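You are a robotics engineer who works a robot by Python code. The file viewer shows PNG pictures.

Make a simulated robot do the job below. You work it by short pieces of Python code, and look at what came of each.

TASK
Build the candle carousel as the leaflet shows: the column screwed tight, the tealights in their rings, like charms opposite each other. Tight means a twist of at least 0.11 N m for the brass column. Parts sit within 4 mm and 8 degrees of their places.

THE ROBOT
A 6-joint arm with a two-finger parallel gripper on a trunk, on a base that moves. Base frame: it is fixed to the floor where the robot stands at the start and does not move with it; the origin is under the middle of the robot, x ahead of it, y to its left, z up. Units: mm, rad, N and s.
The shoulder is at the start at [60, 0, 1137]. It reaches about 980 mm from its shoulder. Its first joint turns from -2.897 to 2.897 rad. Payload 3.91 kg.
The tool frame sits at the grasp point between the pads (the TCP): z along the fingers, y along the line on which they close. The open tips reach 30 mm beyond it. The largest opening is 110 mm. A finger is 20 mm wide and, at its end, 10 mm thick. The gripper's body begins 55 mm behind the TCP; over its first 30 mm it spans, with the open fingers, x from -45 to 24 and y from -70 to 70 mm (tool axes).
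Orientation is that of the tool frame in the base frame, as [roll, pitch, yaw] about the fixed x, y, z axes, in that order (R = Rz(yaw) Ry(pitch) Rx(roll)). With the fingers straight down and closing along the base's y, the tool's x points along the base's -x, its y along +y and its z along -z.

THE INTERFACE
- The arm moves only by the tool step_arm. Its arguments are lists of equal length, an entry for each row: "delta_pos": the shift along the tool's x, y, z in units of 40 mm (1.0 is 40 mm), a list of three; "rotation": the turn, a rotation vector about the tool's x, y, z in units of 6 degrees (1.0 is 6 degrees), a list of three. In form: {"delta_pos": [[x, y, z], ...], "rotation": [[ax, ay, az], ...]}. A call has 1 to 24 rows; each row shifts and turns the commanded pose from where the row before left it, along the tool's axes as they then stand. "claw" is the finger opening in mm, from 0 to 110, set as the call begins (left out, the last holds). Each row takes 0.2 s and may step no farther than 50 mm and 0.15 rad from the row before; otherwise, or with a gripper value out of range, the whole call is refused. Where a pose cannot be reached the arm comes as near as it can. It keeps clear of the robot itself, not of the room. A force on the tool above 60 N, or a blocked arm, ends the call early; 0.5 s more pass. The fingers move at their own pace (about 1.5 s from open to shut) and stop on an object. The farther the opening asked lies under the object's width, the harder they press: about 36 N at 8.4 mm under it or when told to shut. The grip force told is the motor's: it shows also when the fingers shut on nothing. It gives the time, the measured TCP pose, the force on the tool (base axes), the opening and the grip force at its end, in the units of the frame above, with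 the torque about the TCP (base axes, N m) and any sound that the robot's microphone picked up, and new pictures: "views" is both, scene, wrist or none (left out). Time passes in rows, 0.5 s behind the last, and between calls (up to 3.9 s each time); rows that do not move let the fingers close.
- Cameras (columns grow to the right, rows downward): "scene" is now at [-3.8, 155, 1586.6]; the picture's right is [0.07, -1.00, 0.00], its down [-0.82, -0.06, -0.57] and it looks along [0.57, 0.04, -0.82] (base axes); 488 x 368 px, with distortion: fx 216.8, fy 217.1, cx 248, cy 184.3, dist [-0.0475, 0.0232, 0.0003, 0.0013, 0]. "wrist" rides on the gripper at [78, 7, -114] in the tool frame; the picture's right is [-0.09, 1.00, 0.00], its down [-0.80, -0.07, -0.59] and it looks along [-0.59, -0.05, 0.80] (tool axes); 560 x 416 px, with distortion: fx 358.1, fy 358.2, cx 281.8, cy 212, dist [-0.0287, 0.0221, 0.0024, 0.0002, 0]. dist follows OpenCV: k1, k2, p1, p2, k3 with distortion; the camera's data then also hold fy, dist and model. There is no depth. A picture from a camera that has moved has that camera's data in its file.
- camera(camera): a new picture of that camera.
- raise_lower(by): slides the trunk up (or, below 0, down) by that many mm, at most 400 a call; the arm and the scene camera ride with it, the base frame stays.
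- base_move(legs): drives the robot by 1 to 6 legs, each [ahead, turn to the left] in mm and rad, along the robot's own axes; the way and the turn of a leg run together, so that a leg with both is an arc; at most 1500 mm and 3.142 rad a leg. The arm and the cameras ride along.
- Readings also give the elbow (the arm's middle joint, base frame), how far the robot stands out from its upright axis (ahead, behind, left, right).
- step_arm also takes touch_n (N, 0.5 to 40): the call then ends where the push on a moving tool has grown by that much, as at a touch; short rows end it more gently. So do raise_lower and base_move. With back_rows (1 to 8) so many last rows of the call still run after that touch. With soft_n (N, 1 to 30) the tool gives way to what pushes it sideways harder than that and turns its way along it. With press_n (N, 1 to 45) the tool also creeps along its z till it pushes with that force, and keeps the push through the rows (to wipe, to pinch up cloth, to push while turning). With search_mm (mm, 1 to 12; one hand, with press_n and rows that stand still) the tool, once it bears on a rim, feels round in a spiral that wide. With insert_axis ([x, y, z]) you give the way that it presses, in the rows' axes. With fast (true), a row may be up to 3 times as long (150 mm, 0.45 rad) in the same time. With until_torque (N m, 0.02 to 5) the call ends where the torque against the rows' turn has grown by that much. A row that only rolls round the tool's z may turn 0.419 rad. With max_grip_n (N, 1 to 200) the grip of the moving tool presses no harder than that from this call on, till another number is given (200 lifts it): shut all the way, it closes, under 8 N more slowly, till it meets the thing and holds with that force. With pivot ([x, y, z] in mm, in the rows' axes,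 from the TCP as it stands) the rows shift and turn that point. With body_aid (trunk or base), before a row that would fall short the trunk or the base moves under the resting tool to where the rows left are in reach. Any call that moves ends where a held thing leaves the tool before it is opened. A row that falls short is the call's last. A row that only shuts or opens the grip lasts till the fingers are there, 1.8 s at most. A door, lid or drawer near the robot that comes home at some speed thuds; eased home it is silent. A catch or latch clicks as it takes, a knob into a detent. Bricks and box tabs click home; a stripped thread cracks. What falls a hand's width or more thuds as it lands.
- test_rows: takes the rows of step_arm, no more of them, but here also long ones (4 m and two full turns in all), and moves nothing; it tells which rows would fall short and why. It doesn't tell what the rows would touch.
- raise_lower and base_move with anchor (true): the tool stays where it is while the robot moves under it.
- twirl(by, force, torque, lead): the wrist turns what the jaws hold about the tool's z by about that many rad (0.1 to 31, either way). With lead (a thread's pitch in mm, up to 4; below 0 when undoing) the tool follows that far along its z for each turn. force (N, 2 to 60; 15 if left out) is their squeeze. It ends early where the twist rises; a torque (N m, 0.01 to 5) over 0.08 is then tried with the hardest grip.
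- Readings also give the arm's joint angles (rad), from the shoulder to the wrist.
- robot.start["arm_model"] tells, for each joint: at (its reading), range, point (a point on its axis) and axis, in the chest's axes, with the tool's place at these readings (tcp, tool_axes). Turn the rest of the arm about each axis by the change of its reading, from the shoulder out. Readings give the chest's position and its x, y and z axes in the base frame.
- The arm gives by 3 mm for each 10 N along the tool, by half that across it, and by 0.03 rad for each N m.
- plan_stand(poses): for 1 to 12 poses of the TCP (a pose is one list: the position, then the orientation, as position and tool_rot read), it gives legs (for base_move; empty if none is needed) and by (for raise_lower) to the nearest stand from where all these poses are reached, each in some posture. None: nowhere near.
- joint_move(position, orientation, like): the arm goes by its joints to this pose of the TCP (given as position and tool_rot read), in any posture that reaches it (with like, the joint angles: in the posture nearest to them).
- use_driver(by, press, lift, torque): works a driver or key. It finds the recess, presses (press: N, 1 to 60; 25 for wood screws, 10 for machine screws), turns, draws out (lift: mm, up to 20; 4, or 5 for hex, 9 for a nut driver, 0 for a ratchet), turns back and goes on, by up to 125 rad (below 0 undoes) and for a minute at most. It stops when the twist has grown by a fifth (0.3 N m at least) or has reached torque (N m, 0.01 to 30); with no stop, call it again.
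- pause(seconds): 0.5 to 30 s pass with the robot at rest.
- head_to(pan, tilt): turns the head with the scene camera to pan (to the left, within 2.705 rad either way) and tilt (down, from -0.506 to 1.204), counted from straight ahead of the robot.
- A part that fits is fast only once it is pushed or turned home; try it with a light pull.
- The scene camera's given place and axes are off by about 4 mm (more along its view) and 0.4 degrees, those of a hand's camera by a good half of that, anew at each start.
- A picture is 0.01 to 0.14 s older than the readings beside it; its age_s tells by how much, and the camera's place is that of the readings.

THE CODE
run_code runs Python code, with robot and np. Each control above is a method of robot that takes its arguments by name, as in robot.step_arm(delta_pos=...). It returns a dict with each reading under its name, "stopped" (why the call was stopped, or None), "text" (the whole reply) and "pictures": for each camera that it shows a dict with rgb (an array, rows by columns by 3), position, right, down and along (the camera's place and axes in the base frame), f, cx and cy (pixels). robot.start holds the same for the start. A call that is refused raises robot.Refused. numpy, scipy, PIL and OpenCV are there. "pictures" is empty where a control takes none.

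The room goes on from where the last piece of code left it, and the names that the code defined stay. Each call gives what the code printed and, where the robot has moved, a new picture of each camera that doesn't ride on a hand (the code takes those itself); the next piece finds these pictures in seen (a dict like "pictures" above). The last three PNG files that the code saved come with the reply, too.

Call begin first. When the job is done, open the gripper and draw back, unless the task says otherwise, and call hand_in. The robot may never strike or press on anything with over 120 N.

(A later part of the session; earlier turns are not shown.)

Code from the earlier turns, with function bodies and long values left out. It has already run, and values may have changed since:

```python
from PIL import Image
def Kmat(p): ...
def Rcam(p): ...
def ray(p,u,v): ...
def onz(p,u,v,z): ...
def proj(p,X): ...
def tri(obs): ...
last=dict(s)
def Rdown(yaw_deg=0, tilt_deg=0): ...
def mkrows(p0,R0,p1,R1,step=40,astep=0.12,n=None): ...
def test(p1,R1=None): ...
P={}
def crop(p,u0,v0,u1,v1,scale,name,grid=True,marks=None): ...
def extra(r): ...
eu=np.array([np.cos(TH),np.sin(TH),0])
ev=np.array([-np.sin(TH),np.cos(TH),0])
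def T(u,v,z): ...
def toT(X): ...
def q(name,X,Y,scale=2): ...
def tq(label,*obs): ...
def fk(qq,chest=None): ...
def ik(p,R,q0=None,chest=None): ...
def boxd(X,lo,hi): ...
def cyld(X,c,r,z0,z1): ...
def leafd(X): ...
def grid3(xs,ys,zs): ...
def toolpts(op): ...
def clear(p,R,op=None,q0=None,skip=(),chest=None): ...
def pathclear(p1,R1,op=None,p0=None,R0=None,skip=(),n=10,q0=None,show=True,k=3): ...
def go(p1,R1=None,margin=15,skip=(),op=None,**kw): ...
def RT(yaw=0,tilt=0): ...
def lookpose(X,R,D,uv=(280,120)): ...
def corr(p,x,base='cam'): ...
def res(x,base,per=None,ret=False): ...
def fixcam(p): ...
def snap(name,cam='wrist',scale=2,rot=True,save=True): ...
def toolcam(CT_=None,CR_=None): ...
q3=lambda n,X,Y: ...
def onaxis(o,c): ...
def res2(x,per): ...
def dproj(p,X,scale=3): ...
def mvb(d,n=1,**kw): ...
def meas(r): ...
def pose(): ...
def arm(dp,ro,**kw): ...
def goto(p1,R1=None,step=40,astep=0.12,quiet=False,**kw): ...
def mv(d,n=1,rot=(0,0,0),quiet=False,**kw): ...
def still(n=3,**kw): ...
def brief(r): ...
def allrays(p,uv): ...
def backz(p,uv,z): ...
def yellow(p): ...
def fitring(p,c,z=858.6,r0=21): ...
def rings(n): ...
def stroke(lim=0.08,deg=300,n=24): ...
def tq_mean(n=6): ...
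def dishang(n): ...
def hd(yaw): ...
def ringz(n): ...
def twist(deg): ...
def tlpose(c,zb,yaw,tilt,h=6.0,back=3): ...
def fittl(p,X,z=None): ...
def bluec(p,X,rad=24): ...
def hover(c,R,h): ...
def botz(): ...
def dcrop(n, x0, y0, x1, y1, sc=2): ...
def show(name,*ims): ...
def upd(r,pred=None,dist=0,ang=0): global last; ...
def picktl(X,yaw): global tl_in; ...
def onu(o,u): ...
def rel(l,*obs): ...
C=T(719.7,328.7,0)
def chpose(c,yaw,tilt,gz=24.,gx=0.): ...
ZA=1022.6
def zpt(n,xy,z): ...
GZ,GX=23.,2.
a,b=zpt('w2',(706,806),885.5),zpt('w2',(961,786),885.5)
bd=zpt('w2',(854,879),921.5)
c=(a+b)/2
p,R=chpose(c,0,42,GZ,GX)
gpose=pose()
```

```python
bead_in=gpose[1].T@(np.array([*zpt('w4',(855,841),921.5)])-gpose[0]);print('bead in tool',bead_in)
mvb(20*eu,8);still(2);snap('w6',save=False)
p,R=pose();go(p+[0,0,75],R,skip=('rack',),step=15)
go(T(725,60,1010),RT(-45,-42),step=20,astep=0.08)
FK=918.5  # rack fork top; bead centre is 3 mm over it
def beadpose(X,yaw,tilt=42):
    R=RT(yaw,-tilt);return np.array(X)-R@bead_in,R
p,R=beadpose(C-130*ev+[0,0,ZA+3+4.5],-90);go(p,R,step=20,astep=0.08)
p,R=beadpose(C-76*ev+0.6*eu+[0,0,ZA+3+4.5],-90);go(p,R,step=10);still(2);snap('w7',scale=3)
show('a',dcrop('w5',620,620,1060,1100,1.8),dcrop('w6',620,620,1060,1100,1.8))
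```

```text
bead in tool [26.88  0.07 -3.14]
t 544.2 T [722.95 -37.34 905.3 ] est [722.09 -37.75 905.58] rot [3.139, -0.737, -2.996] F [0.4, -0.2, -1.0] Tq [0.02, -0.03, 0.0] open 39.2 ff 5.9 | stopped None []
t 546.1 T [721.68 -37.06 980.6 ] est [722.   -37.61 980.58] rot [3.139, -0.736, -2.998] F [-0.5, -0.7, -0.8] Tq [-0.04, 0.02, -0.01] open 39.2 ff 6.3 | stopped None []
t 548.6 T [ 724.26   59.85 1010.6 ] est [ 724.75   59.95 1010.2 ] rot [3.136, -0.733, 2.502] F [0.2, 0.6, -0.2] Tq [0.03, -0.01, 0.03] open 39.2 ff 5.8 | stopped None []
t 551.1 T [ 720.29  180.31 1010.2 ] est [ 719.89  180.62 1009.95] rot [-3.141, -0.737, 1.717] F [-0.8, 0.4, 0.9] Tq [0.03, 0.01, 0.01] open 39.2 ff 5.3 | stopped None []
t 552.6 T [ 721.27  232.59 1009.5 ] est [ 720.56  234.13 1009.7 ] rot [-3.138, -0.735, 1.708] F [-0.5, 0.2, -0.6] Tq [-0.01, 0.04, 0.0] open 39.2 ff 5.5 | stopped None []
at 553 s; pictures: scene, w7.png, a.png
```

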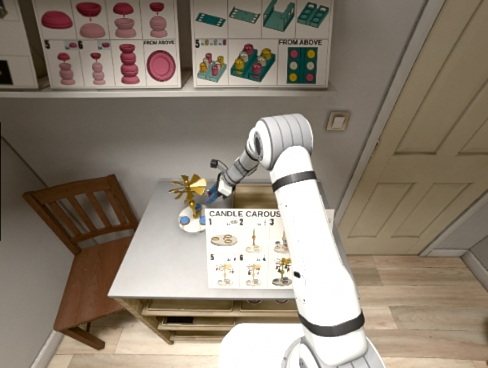

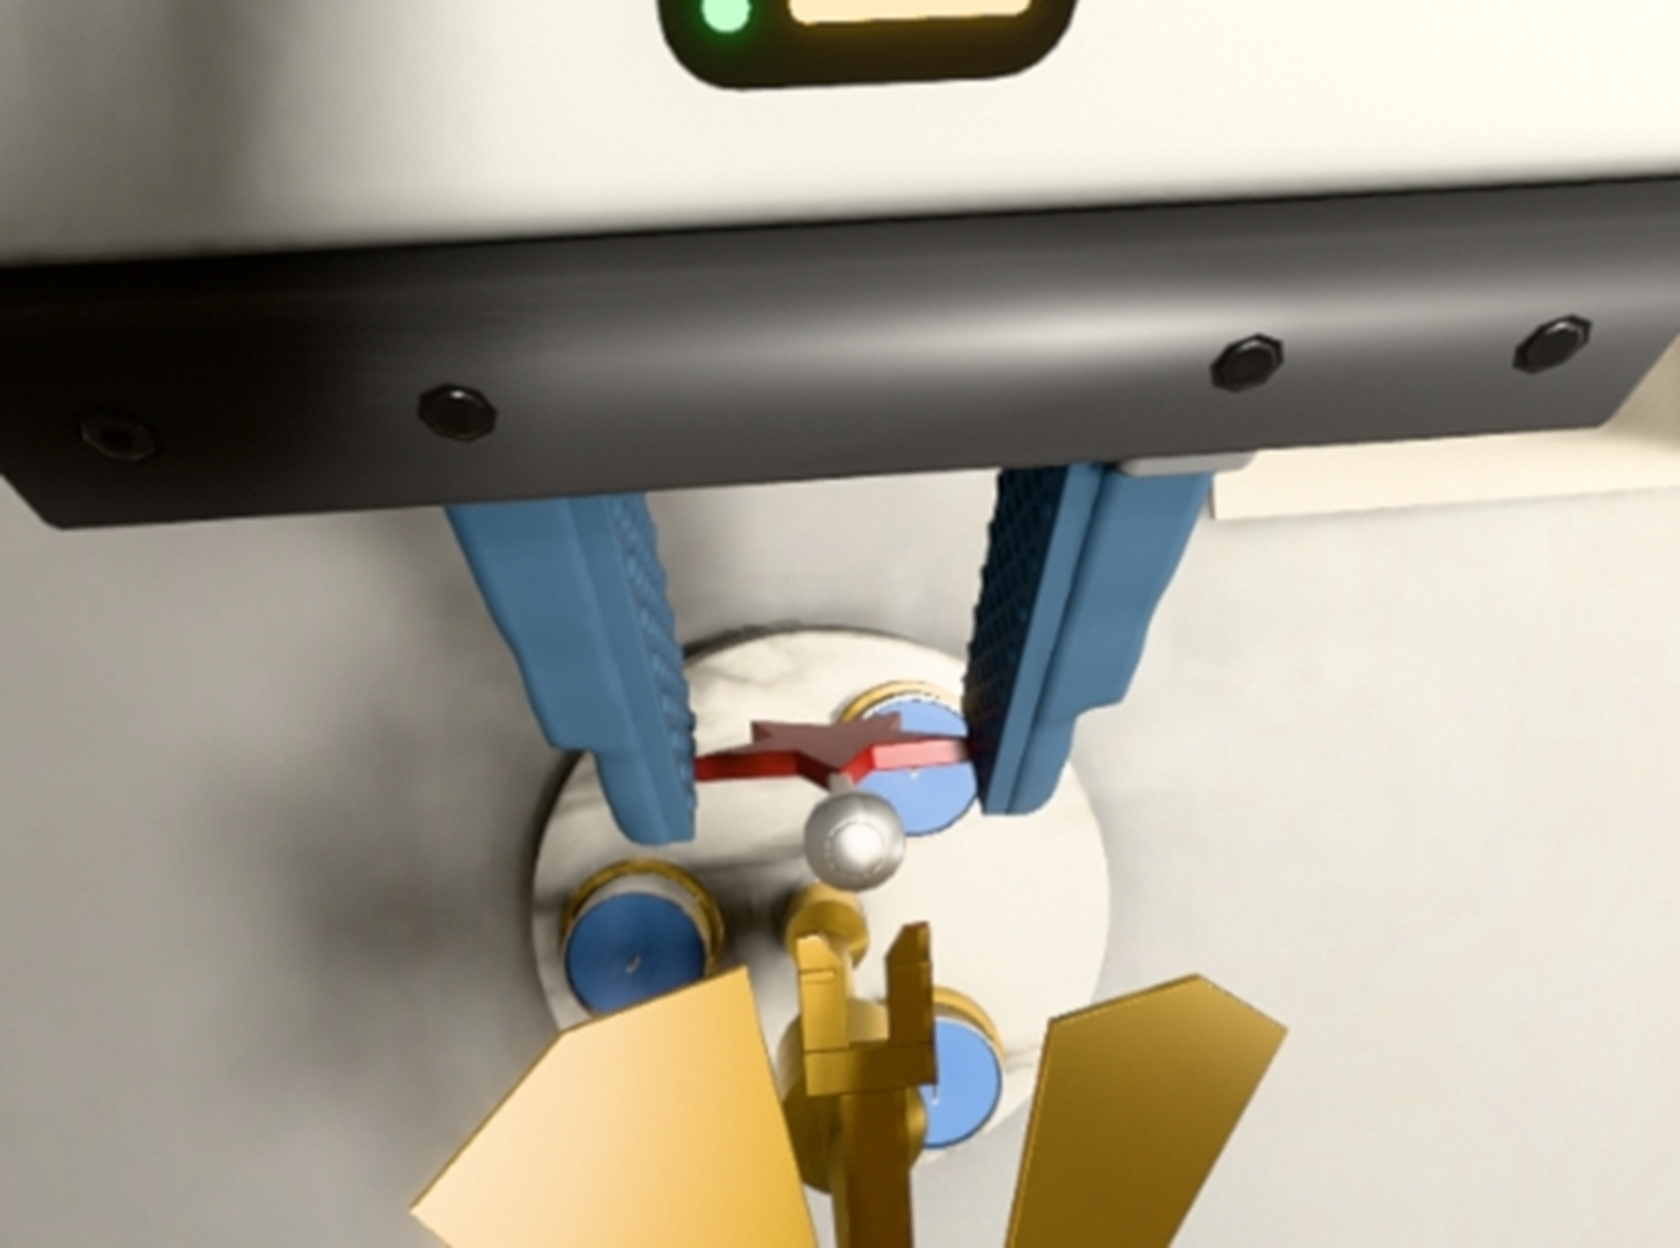

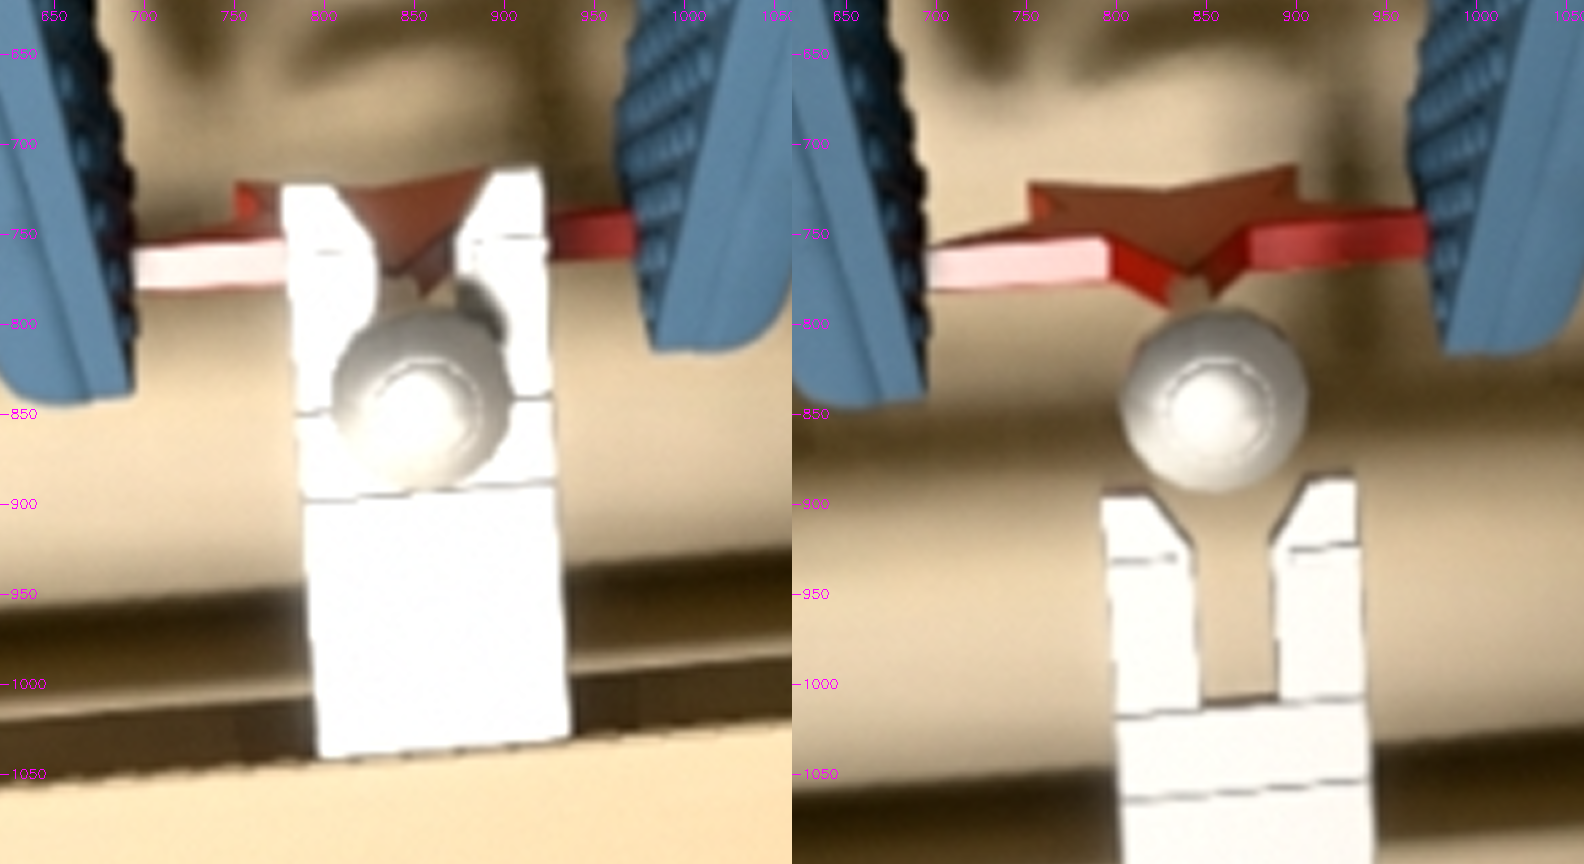

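```python
show('a',dcrop('w6',760,860,980,1120,3.5),dcrop('w7',760,880,980,1140,3.5))
for n,z,pts in[('w6',918.5,[(798,1018),(938,1006),(847,1012),(891,1008),(792,895),(933,884)]),('w7',ZA,[(805,1051),(934,1042),(848,1047),(891,1044),(797,937),(929,924)])]:
    Y=np.array([zpt(n,xy,z) for xy in pts]);print(n,P[n]['position'][2]-z,np.linalg.norm(Y[0]-Y[1]),np.linalg.norm(Y[2]-Y[3]),np.linalg.norm(Y[4]-Y[5]),np.linalg.norm((Y[0]+Y[1]-Y[4]-Y[5])/2),toT((Y[2]+Y[3])/2))
tq('rack slot end R',q3('w1',871,762),q3('w6',938,1006),q3('w4',930,848),q3('f1',221,1153))
tq('rack root R',q3('w1',871,794),q3('w6',941,1053),q3('w4',932,897))
tq('rack tip',q3('w1',863,686),q3('w6',933,884),q3('w4',925,719),q3('f1',233,1066))
tq('rack tip L',q3('w1',775,692),q3('w6',792,895),q3('w4',776,728),q3('f1',120,1075),q3('g1',658,778))
```

```text
w6 119.56976650354954 16.489651991817585 5.182971727944086 16.366897563361835 14.922929977013045 [681.31 -38.47 918.5 ]
w7 119.58573676566141 15.24604119280907 5.081001860302877 15.41428480647034 14.272385308551785 [ 720.17  279.31 1022.6 ]
rack slot end R [683.71 -46.76 923.03] [0.61 0.85 1.03 2.28]
rack root R [676.78 -46.32 921.37] [0.22 0.09 0.19]
rack tip [696.95 -46.5  921.73] [0.28 0.16 0.23 0.4 ]
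rack tip L [696.67 -29.91 920.07] [0.72 0.6  0.68 1.22 2.23]
at 553 s; pictures: a.png
```

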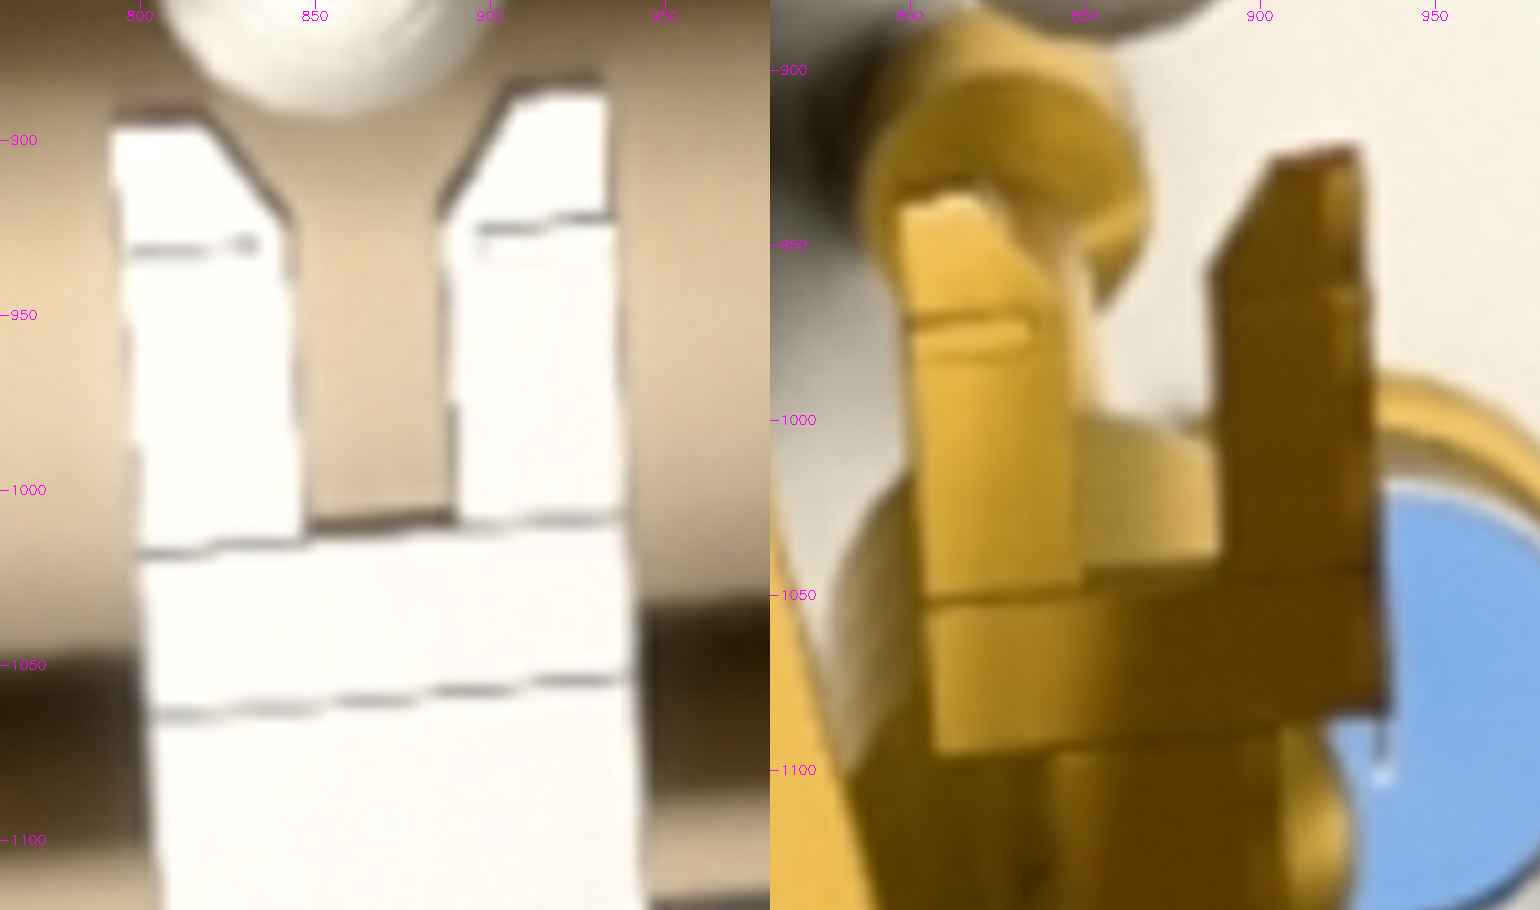

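```python
tq('prong +u',q3('v2',697,618),q3('v1',806,741),q3('v4',792,906),q3('w7',810,936))
tq('prong -u',q3('v2',640,625),q3('v1',745,747),q3('v4',900,898),q3('w7',917,925),q3('v3',917,1152))
tq('vane corner -u',q3('v1',688,562),q3('v4',1021,982),q3('w7',1050,1021))
tq('vane corner +u',q3('v1',831,632),q3('v4',726,931),q3('w7',746,966))
for dz in(0,-3):
    p,R=beadpose(C-52*ev+[0,0,ZA+7.5+dz],-90);print(toT(p),clear(p,R,op=48)[0][:3])
```

```text
prong +u [ 726.08  265.31 1022.31] [0.41 0.58 0.41 0.11]
prong -u [ 713.55  265.09 1021.98] [0.83 0.48 0.49 0.26 0.49]
vane corner -u [ 706.91  259.7  1058.63] [0.73 0.47 0.35]
vane corner +u [ 732.67  259.09 1043.42] [0.35 0.34 0.08]
[ 719.63  258.83 1009.79] [(10.3, 'fing', 'top'), (13.8, 'body', 'top'), (43.9, 'fing', 'column')]
[ 719.63  258.83 1006.79] [(12.7, 'fing', 'top'), (13.2, 'body', 'top'), (43.9, 'fing', 'column')]
at 553 s; pictures: none, as the robot has not moved
```

```python
bead_in=gpose[1].T@(np.array([*zpt('w4',(855,841),923.2)])-gpose[0]);print(bead_in)
def beadnow():
    p,R=pose();return toT(p+R@bead_in)
print(beadnow())
tgt=T(720.15,276.3,1022.2+2.5+4.5)
p,R=beadpose(tgt-12*ev,-90);goto(p,R,step=3);still(2);snap('x1',save=False)
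print(beadnow())
Image.fromarray(dcrop('x1',620,620,1060,1100,2.2)).save('a.png')
```

```text
[27.6   0.17 -4.77]
[ 720.76  251.44 1031.72]
t 554.4 T [ 719.32  248.02 1007.9 ] est [ 719.81  247.25 1007.37] rot [-3.138, -0.735, 1.71] F [0.5, -0.6, -0.4] Tq [-0.01, 0.0, 0.01] open 39.2 ff 6.5 | stopped None []
[ 720.    264.56 1029.39]
at 555 s; pictures: scene, a.png
```

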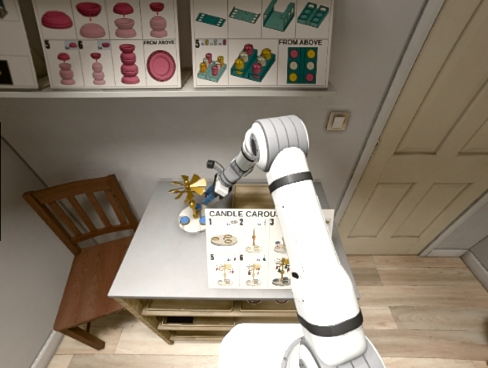

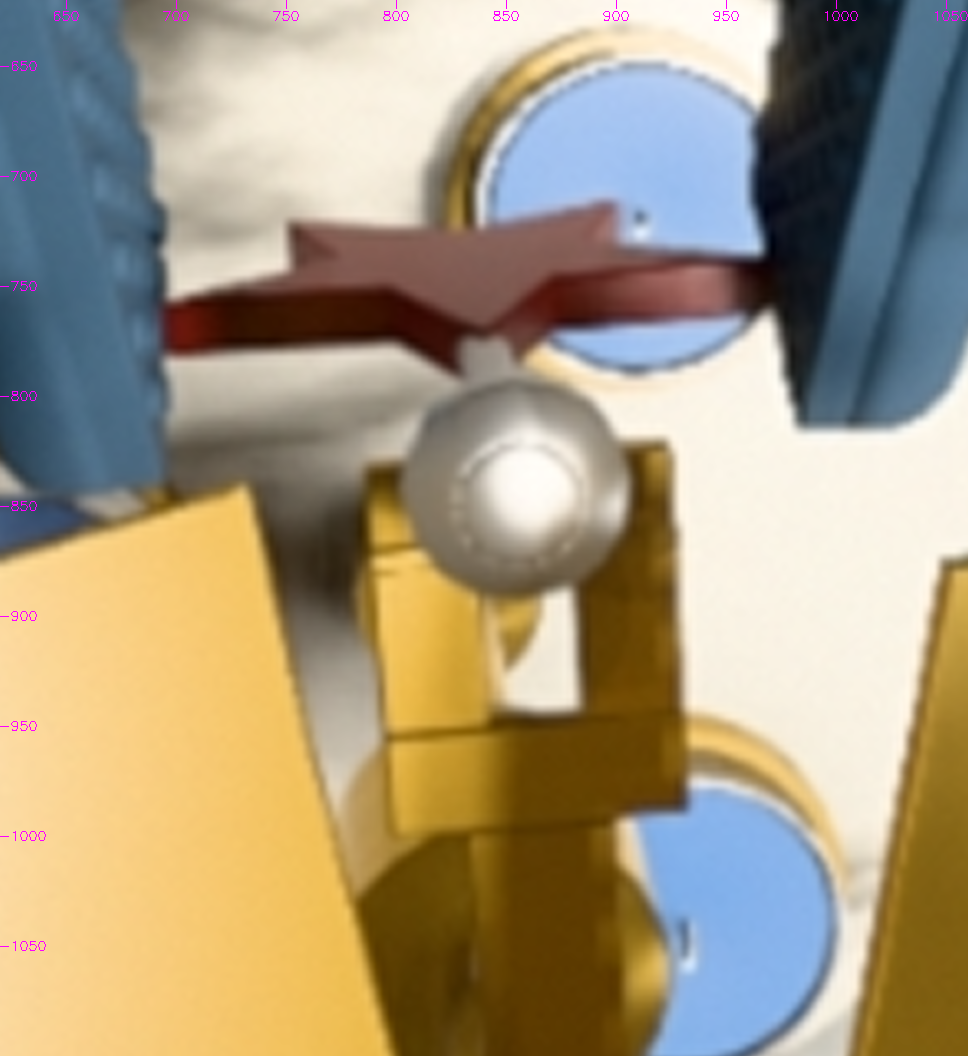

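```python
mvb(11.7*ev,6);still(2);snap('x2',save=False)
mvb((0,0,-3.5),4);still(2);snap('x3',save=False);print(beadnow())
show('a',dcrop('w4',700,660,1000,960,1.8),dcrop('x2',700,660,1000,960,1.8),dcrop('x3',700,660,1000,960,1.8))
```

```text
t 556.5 T [ 720.67  259.65 1008.  ] est [ 720.01  259.11 1007.52] rot [-3.138, -0.735, 1.71] F [-0.1, 0.1, -0.2] Tq [0.03, 0.0, -0.01] open 39.2 ff 6.4 | stopped None []
t 558.1 T [ 720.01  258.53 1002.8 ] est [ 720.01  258.99 1003.76] rot [-3.138, -0.735, 1.71] F [-0.3, 0.1, 0.1] Tq [0.03, 0.02, 0.02] open 39.2 ff 6.7 | stopped None []
[ 720.21  276.29 1025.79]
at 559 s; pictures: scene, a.png
```

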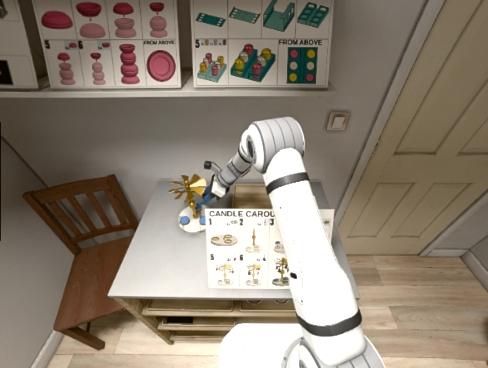

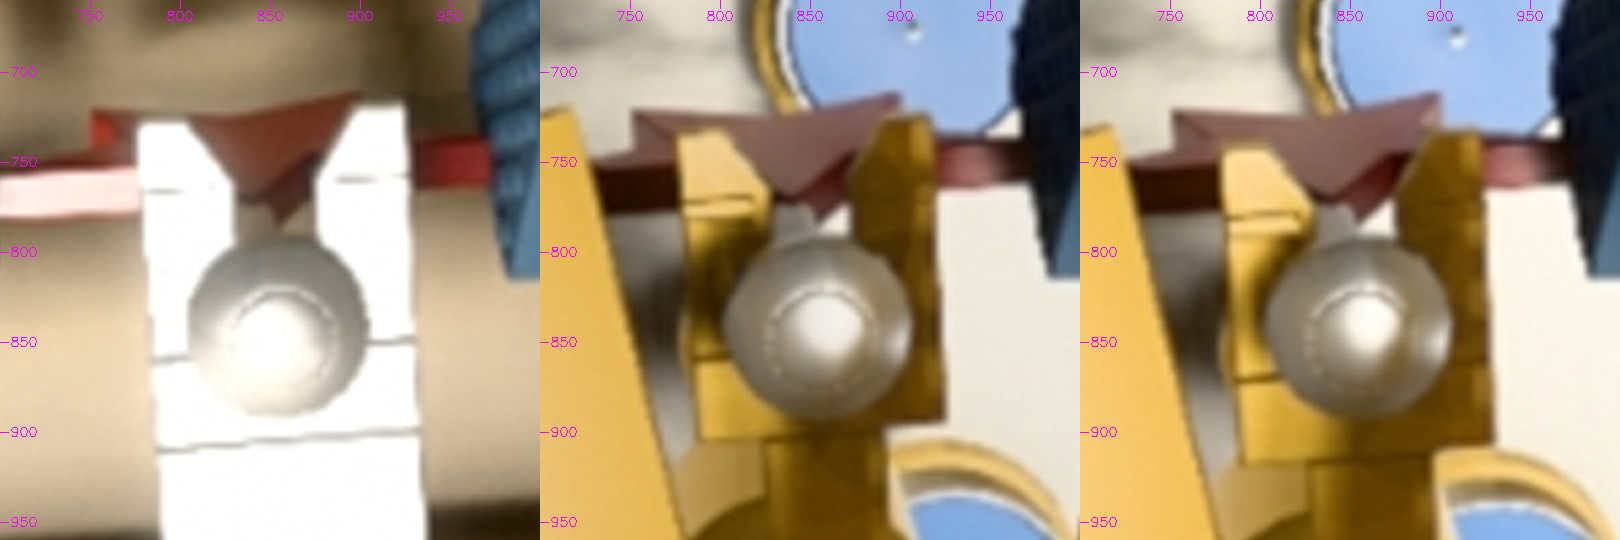

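```python
mvb(1.3*ev,2);mvb((0,0,-0.8),1);still(2);snap('x4',save=False)
still(6,claw=50);brief(last);snap('x5',save=False)
mvb(-45*ev+[0,0,8],9);upd(robot.pause(seconds=2));snap('x6',scale=2)
show('a',dcrop('x4',620,620,1060,1000,1.8),dcrop('x5',620,620,1060,1000,1.8))
```

```text
t 559.3 T [ 720.69  259.75 1003.8 ] est [ 720.14  260.18 1003.77] rot [-3.138, -0.735, 1.71] F [0.6, -0.4, -0.9] Tq [0.0, 0.03, -0.01] open 39.2 ff 6.1 | stopped None []
t 559.5 T [ 720.67  259.65 1003.9 ] est [ 720.24  260.08 1003.14] rot [-3.138, -0.735, 1.71] F [-0.7, -0.7, -0.8] Tq [0.0, 0.0, 0.01] open 39.2 ff 6.4 | stopped None []
t 561.6 T [ 720.18  259.72 1003.3 ] est [ 720.23  260.01 1003.17] rot [-3.138, -0.735, 1.71] F [0.1, -0.3, 0.9] Tq [0.0, -0.04, 0.01] open 50.0 ff 0.1 | stopped None ['mean force: [0.01, -0.04, 0.08]']
t 563.8 T [ 719.68  214.33 1011.9 ] est [ 720.13  214.88 1011.31] rot [-3.14, -0.735, 1.71] F [1.2, 0.8, -0.3] Tq [-0.01, 0.0, 0.05] open 50.0 ff 0.1 | stopped None []
at 566 s; pictures: scene, x6.png, a.png
```

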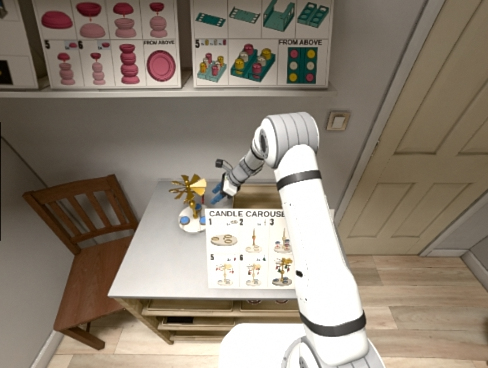

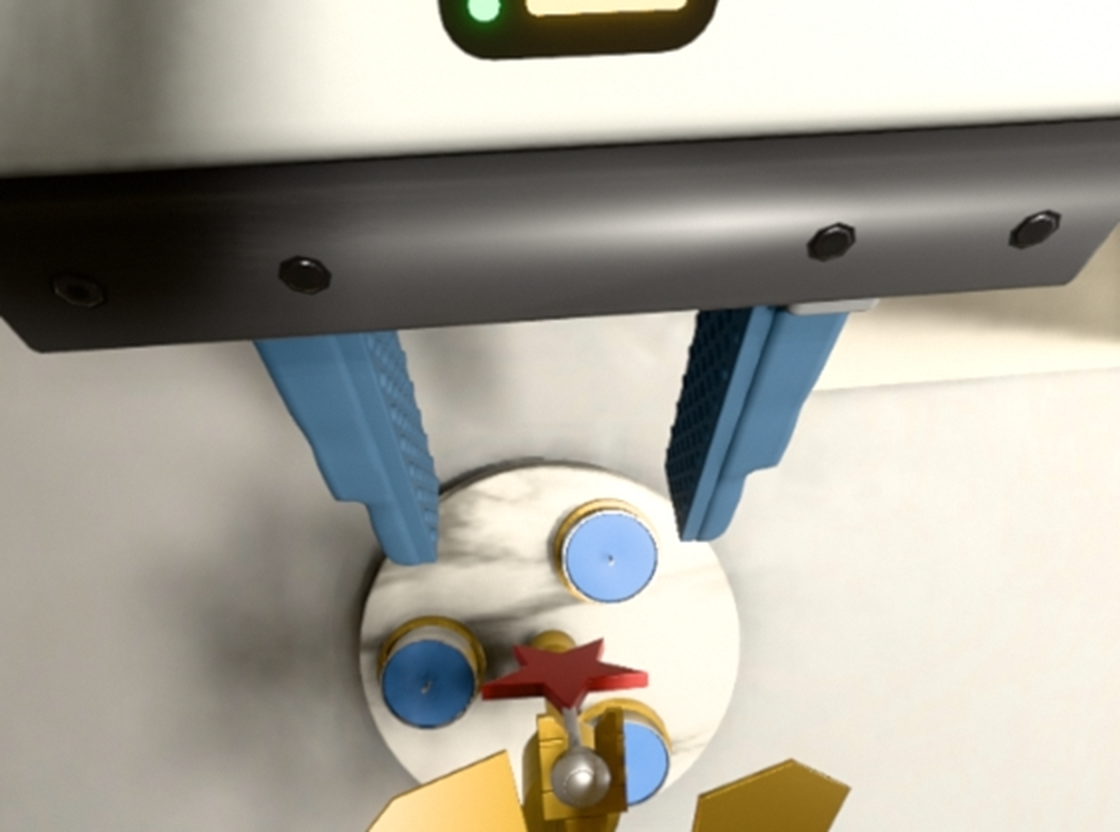

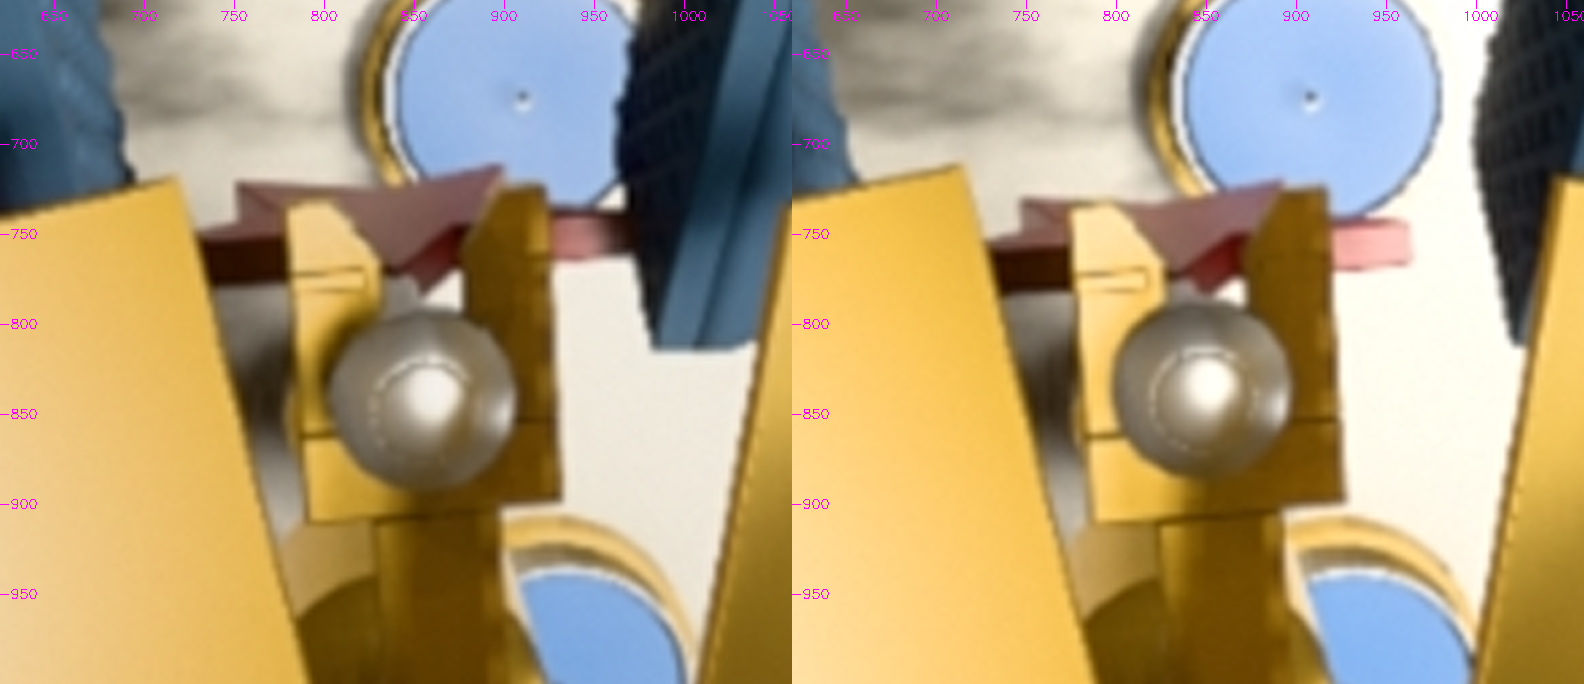

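```python
go(T(720,170,1080),RT(-90,-30),margin=8);go(T(716,200,1132),RT(-90,0),claw=36)
C=T(719.9,328.9,0)
go(C+[0,0,1132],RT(0,0),step=20)
go(C+[0,0,1097.5],RT(0,0),step=8,margin=5);still(2);snap('r1',save=False)
go(C+[0,0,1097.5],RT(-90,0),margin=5);still(2);snap('r2',save=False)
show('a',dcrop('r1',600,560,1080,1000,1.6),dcrop('r2',600,560,1080,1000,1.6))
```

```text
t 566.8 T [ 720.24  168.6  1080.5 ] est [ 720.12  169.3  1080.25] rot [3.136, -0.526, 1.714] F [0.9, -0.1, 0.5] Tq [-0.01, 0.03, -0.02] open 50.0 ff 0.1 | stopped None []
t 569.1 T [ 713.39  201.39 1128.8 ] est [ 713.39  201.39 1128.8 ] rot [3.136, 0.003, 1.711] F [-0.1, 0.8, 0.2] Tq [-0.02, 0.0, -0.01] open 36.5 ff 0.0 | stopped None []
t 573.0 T [ 724.27  328.22 1134.5 ] est [ 724.27  328.22 1134.5 ] rot [-3.14, -0.003, -3.001] F [0.5, -0.2, 0.4] Tq [-0.03, 0.03, 0.0] open 36.5 ff 0.0 | stopped None []
clear [(4.9, 'fing', 'top'), (20.5, 'fore', 'shelf'), (26.5, 'wrist', 'shelf')] ikerr 0.0 q [-0.6   0.9   0.    1.04  0.    1.2   0.61]
Traceback (most recent call last):
  File "code99", line 5, in <module>
    go(C+[0,0,1097.5],RT(0,0),step=8,margin=5);still(2);snap('r1',save=False)
    ~~^^^^^^^^^^^^^^^^^^^^^^^^^^^^^^^^^^^^^^^^
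  File "code13", line 49, in go
    pathclear(p1,R1,op=op,skip=skip); raise RuntimeError('path not clear')
                                      ^^^^^^^^^^^^^^^^^^^^^^^^^^^^^^^^^^^^
RuntimeError: path not clear
at 573 s; pictures: scene
```

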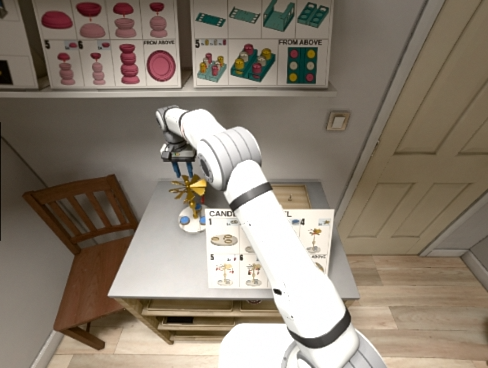

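```python
still(3);brief(last)
goto(C+[0,0,1125],RT(0,0),step=5);still(2)
go(C+[0,0,1097.5],RT(0,0),step=6,margin=3);still(2);snap('r1',save=False)
go(C+[0,0,1097.5],RT(-90,0),margin=3,astep=0.09);still(2);snap('r2',save=False)
show('a',dcrop('r1',600,560,1080,1000,1.6),dcrop('r2',600,560,1080,1000,1.6))
```

```text
t 573.7 T [ 724.27  328.22 1134.5 ] est [ 724.27  328.22 1134.5 ] rot [-3.14, -0.003, -3.003] F [-0.3, -0.6, -0.2] Tq [-0.02, -0.01, -0.01] open 36.5 ff 0.0 | stopped None ['mean force: [0.15, -0.13, 0.01]']
t 574.6 T [ 717.3   328.91 1124.9 ] est [ 718.64  328.91 1124.95] rot [-3.14, -0.001, -3.001] F [0.0, 1.1, 0.3] Tq [-0.02, 0.0, 0.01] open 36.5 ff 0.0 | stopped None []
t 576.5 T [ 719.44  329.01 1096.6 ] est [ 719.74  328.94 1097.19] rot [-3.14, -0.003, -3.003] F [-0.3, 0.4, 0.5] Tq [-0.01, 0.02, -0.01] open 36.5 ff 0.0 | stopped None []
t 580.9 T [ 719.21  329.55 1097.2 ] est [ 719.55  329.23 1097.35] rot [-3.14, -0.005, 1.712] F [0.8, 0.5, -0.1] Tq [0.01, 0.0, 0.01] open 36.5 ff 0.1 | stopped None []
at 581 s; pictures: scene, a.png
```

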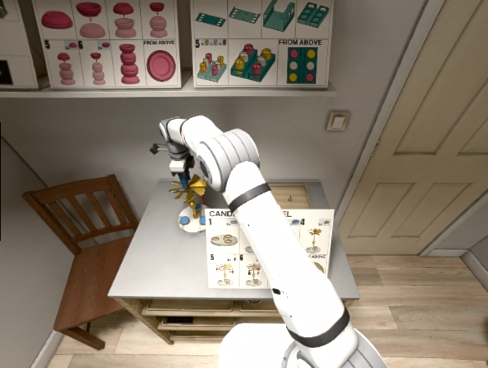

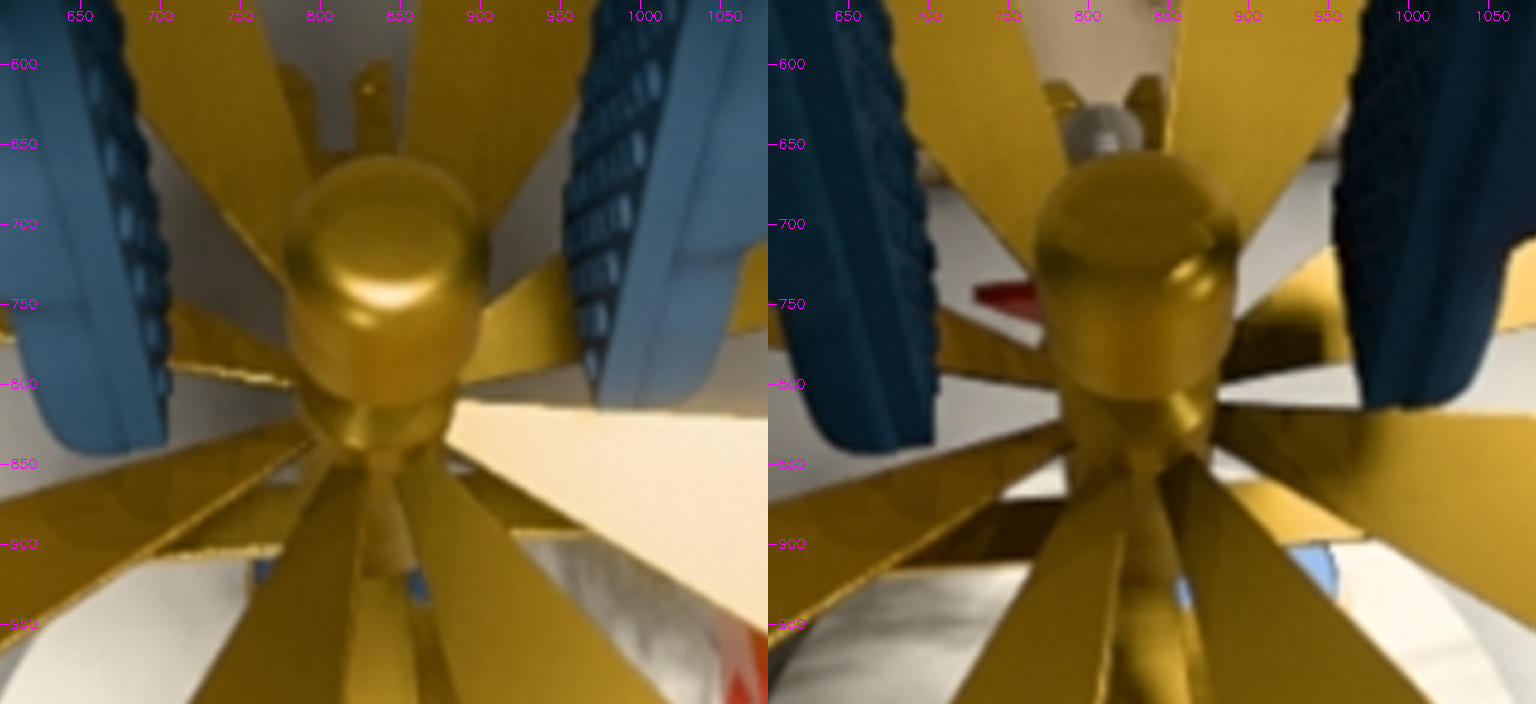

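```python
mvb(0.3*eu+[0,0,0.5],1)
def spin(deg):
    still(9,claw=0,max_grip_n=6);brief(last)
    k=int(round(abs(deg)/45))
    for i in range(k):
        r=mv((0,0,0),12,rot=(0,0,-deg/k),quiet=True);print(r['force'],r['torque'],r['stopped'],extra(r))
        if np.hypot(*r['force'][:2])>4: raise RuntimeError('side force')
    upd(robot.pause(seconds=2));snap('r3',save=False);still(6,claw=36);upd(robot.pause(seconds=2));snap('r4',scale=2)
spin(180)
```

```text
t 581.7 T [ 719.22  329.65 1097.1 ] est [ 719.63  329.38 1097.58] rot [-3.138, -0.004, 1.713] F [0.3, -0.4, 0.1] Tq [0.01, 0.0, 0.02] open 36.5 ff 0.1 | stopped None []
t 585.1 T [ 719.18  327.94 1097.4 ] est [ 719.5   328.97 1097.53] rot [-3.137, -0.004, 1.713] F [0.0, -0.4, -0.6] Tq [-0.05, 0.01, -0.01] open 16.9 ff 7.9 | stopped None ['mean force: [0.0, -0.24, 0.0]']
[0.8, 0.0, 2.1] [0.05, 0.0, -0.01] None []
[0.1, -0.2, 0.4] [0.01, 0.01, -0.01] None []
[1.1, -0.2, 0.1] [-0.03, 0.0, -0.01] None []
[-0.2, -1.1, 0.7] [-0.03, 0.01, -0.01] None []
at 602 s; pictures: scene, r4.png
```

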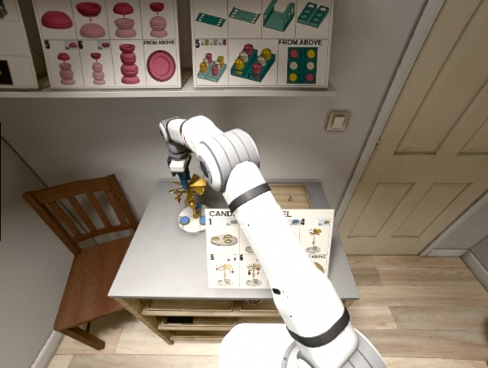

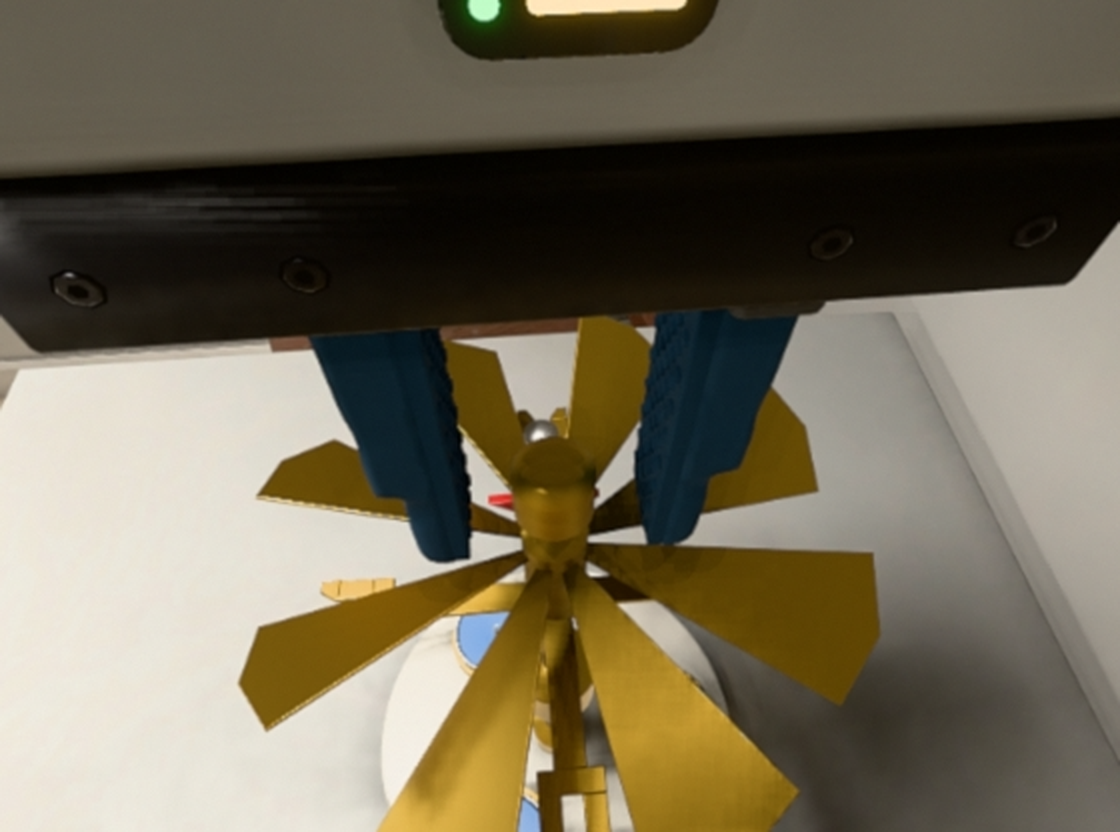

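```python
def leaveknob():
    mv((0,0,-33),6,quiet=True);still(2)
    p,R=pose();go(T(715,190,1130),R,margin=8,step=25,quiet=True);go(T(715,150,1110),RT(0,-10),quiet=True)
def torack(v,z,op):
    go(T(725,v,1020),RT(0,-42),claw=op,step=30,quiet=True)
    p,R=chpose(T(684.6,v,z),0,42,GZ,GX)
    go(np.r_[p[:2],970]+10*eu,R,skip=('rack',),step=20,quiet=True);still(2)
    go(p+[0,0,14]+10*eu,R,skip=('rack',),step=10,margin=10);still(2)
leaveknob();torack(-158.3,885.5,50);snap('w2',scale=3)
```

```text
t 614.6 T [ 710.5  -158.19  915.1 ] est [ 711.22 -158.27  915.21] rot [-3.136, -0.733, -3.006] F [0.4, -0.1, 0.0] Tq [-0.02, 0.01, 0.02] open 49.8 ff 0.0 | stopped None []
at 615 s; pictures: scene, w2.png
```

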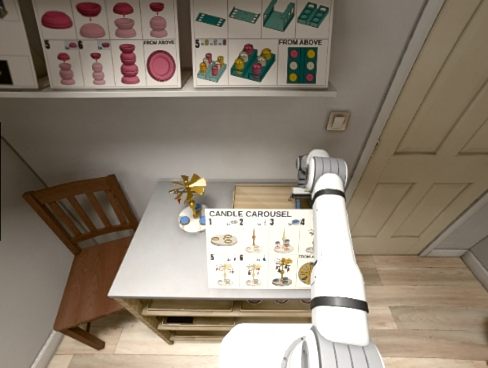

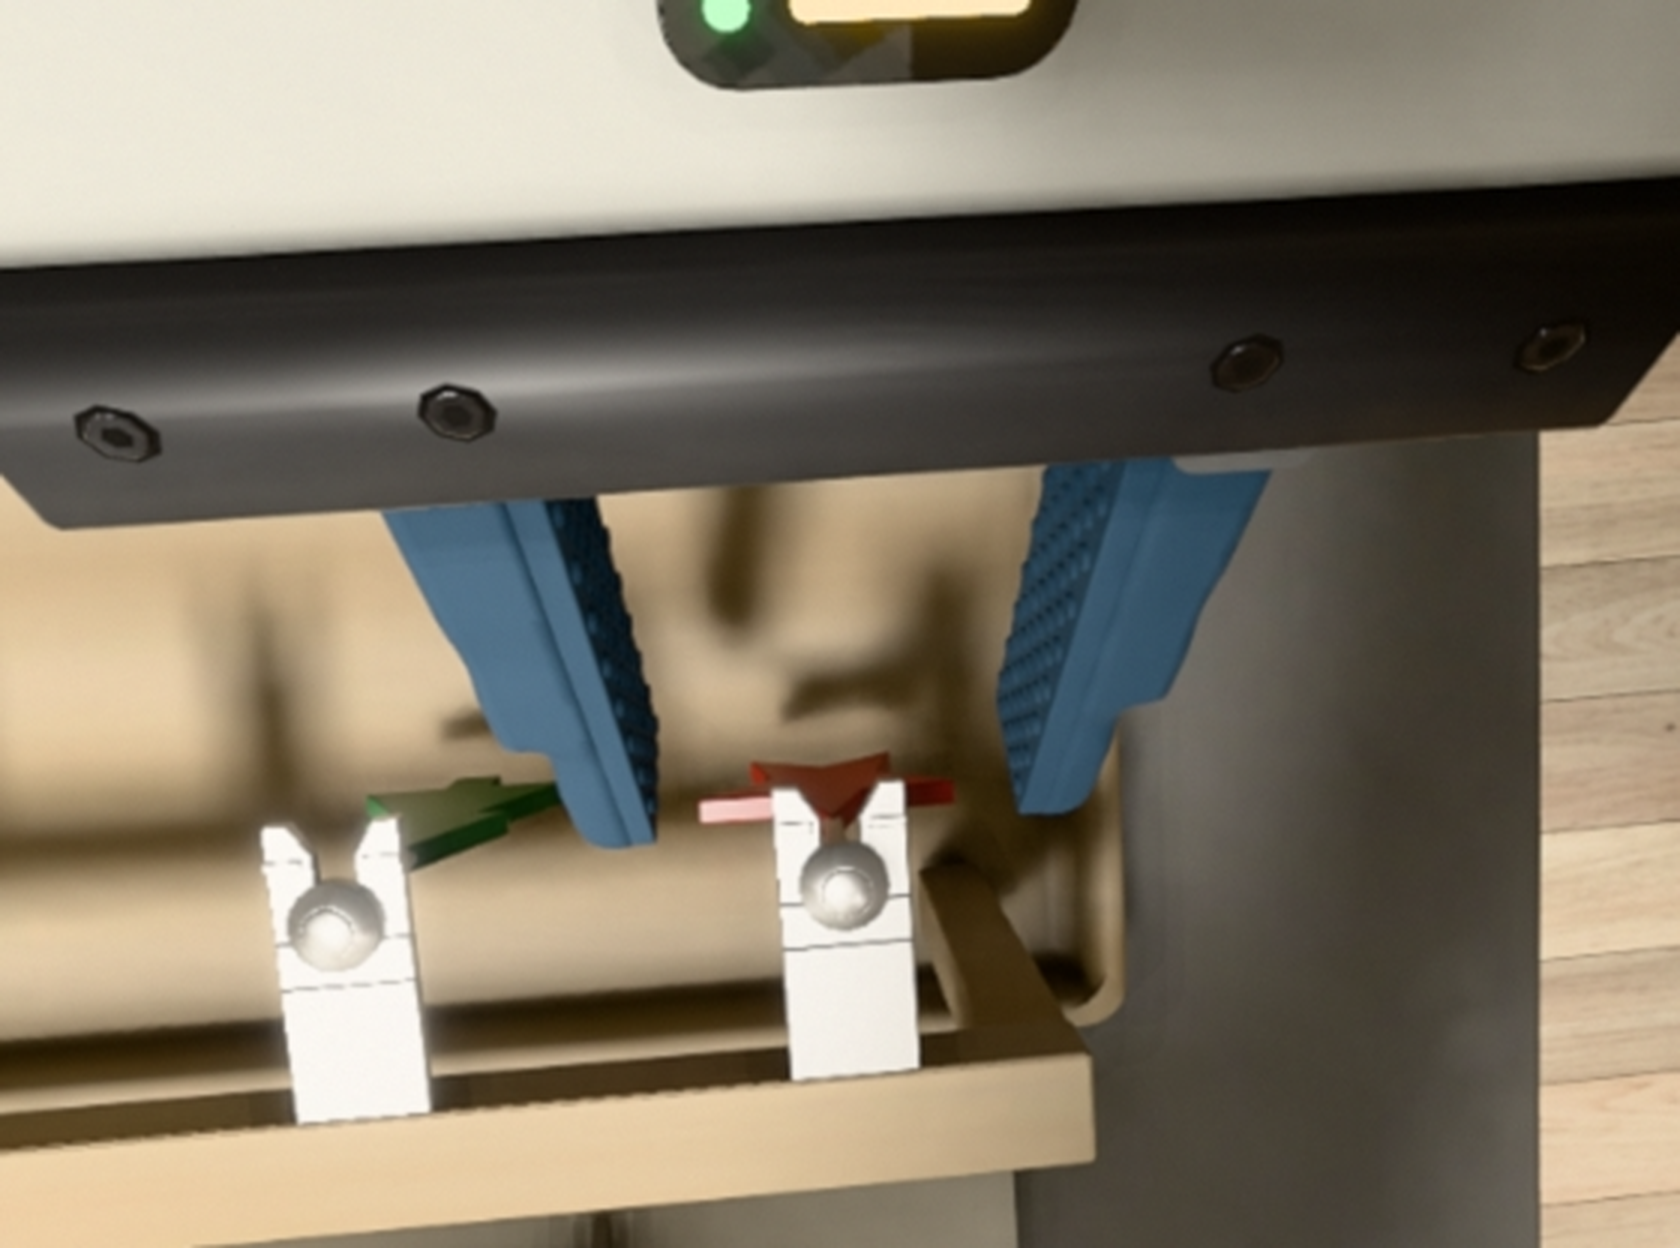

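```python
P['ref_star']=P['w4']
a,b=zpt('w2',(699,812),885.5),zpt('w2',(954,791),885.5);print(toT(a),toT(b),toT((a+b)/2))
p,R=chpose((a+b)/2,0,42,GZ,GX)
go(p,R,skip=('rack',),step=4);still(2);snap('w3',save=False)
show('a',dcrop('ref_star',620,620,1060,1000,1.8),dcrop('w3',620,620,1060,1000,1.8))
```

```text
[ 683.7  -137.54  885.5 ] [ 683.59 -177.16  885.5 ] [ 683.64 -157.35  885.5 ]
t 616.5 T [ 700.09 -156.81  900.4 ] est [ 700.43 -157.24  901.07] rot [3.14, -0.735, -2.996] F [0.5, -0.2, 0.3] Tq [-0.01, 0.01, -0.01] open 49.8 ff 0.1 | stopped None []
at 617 s; pictures: scene, a.png
```

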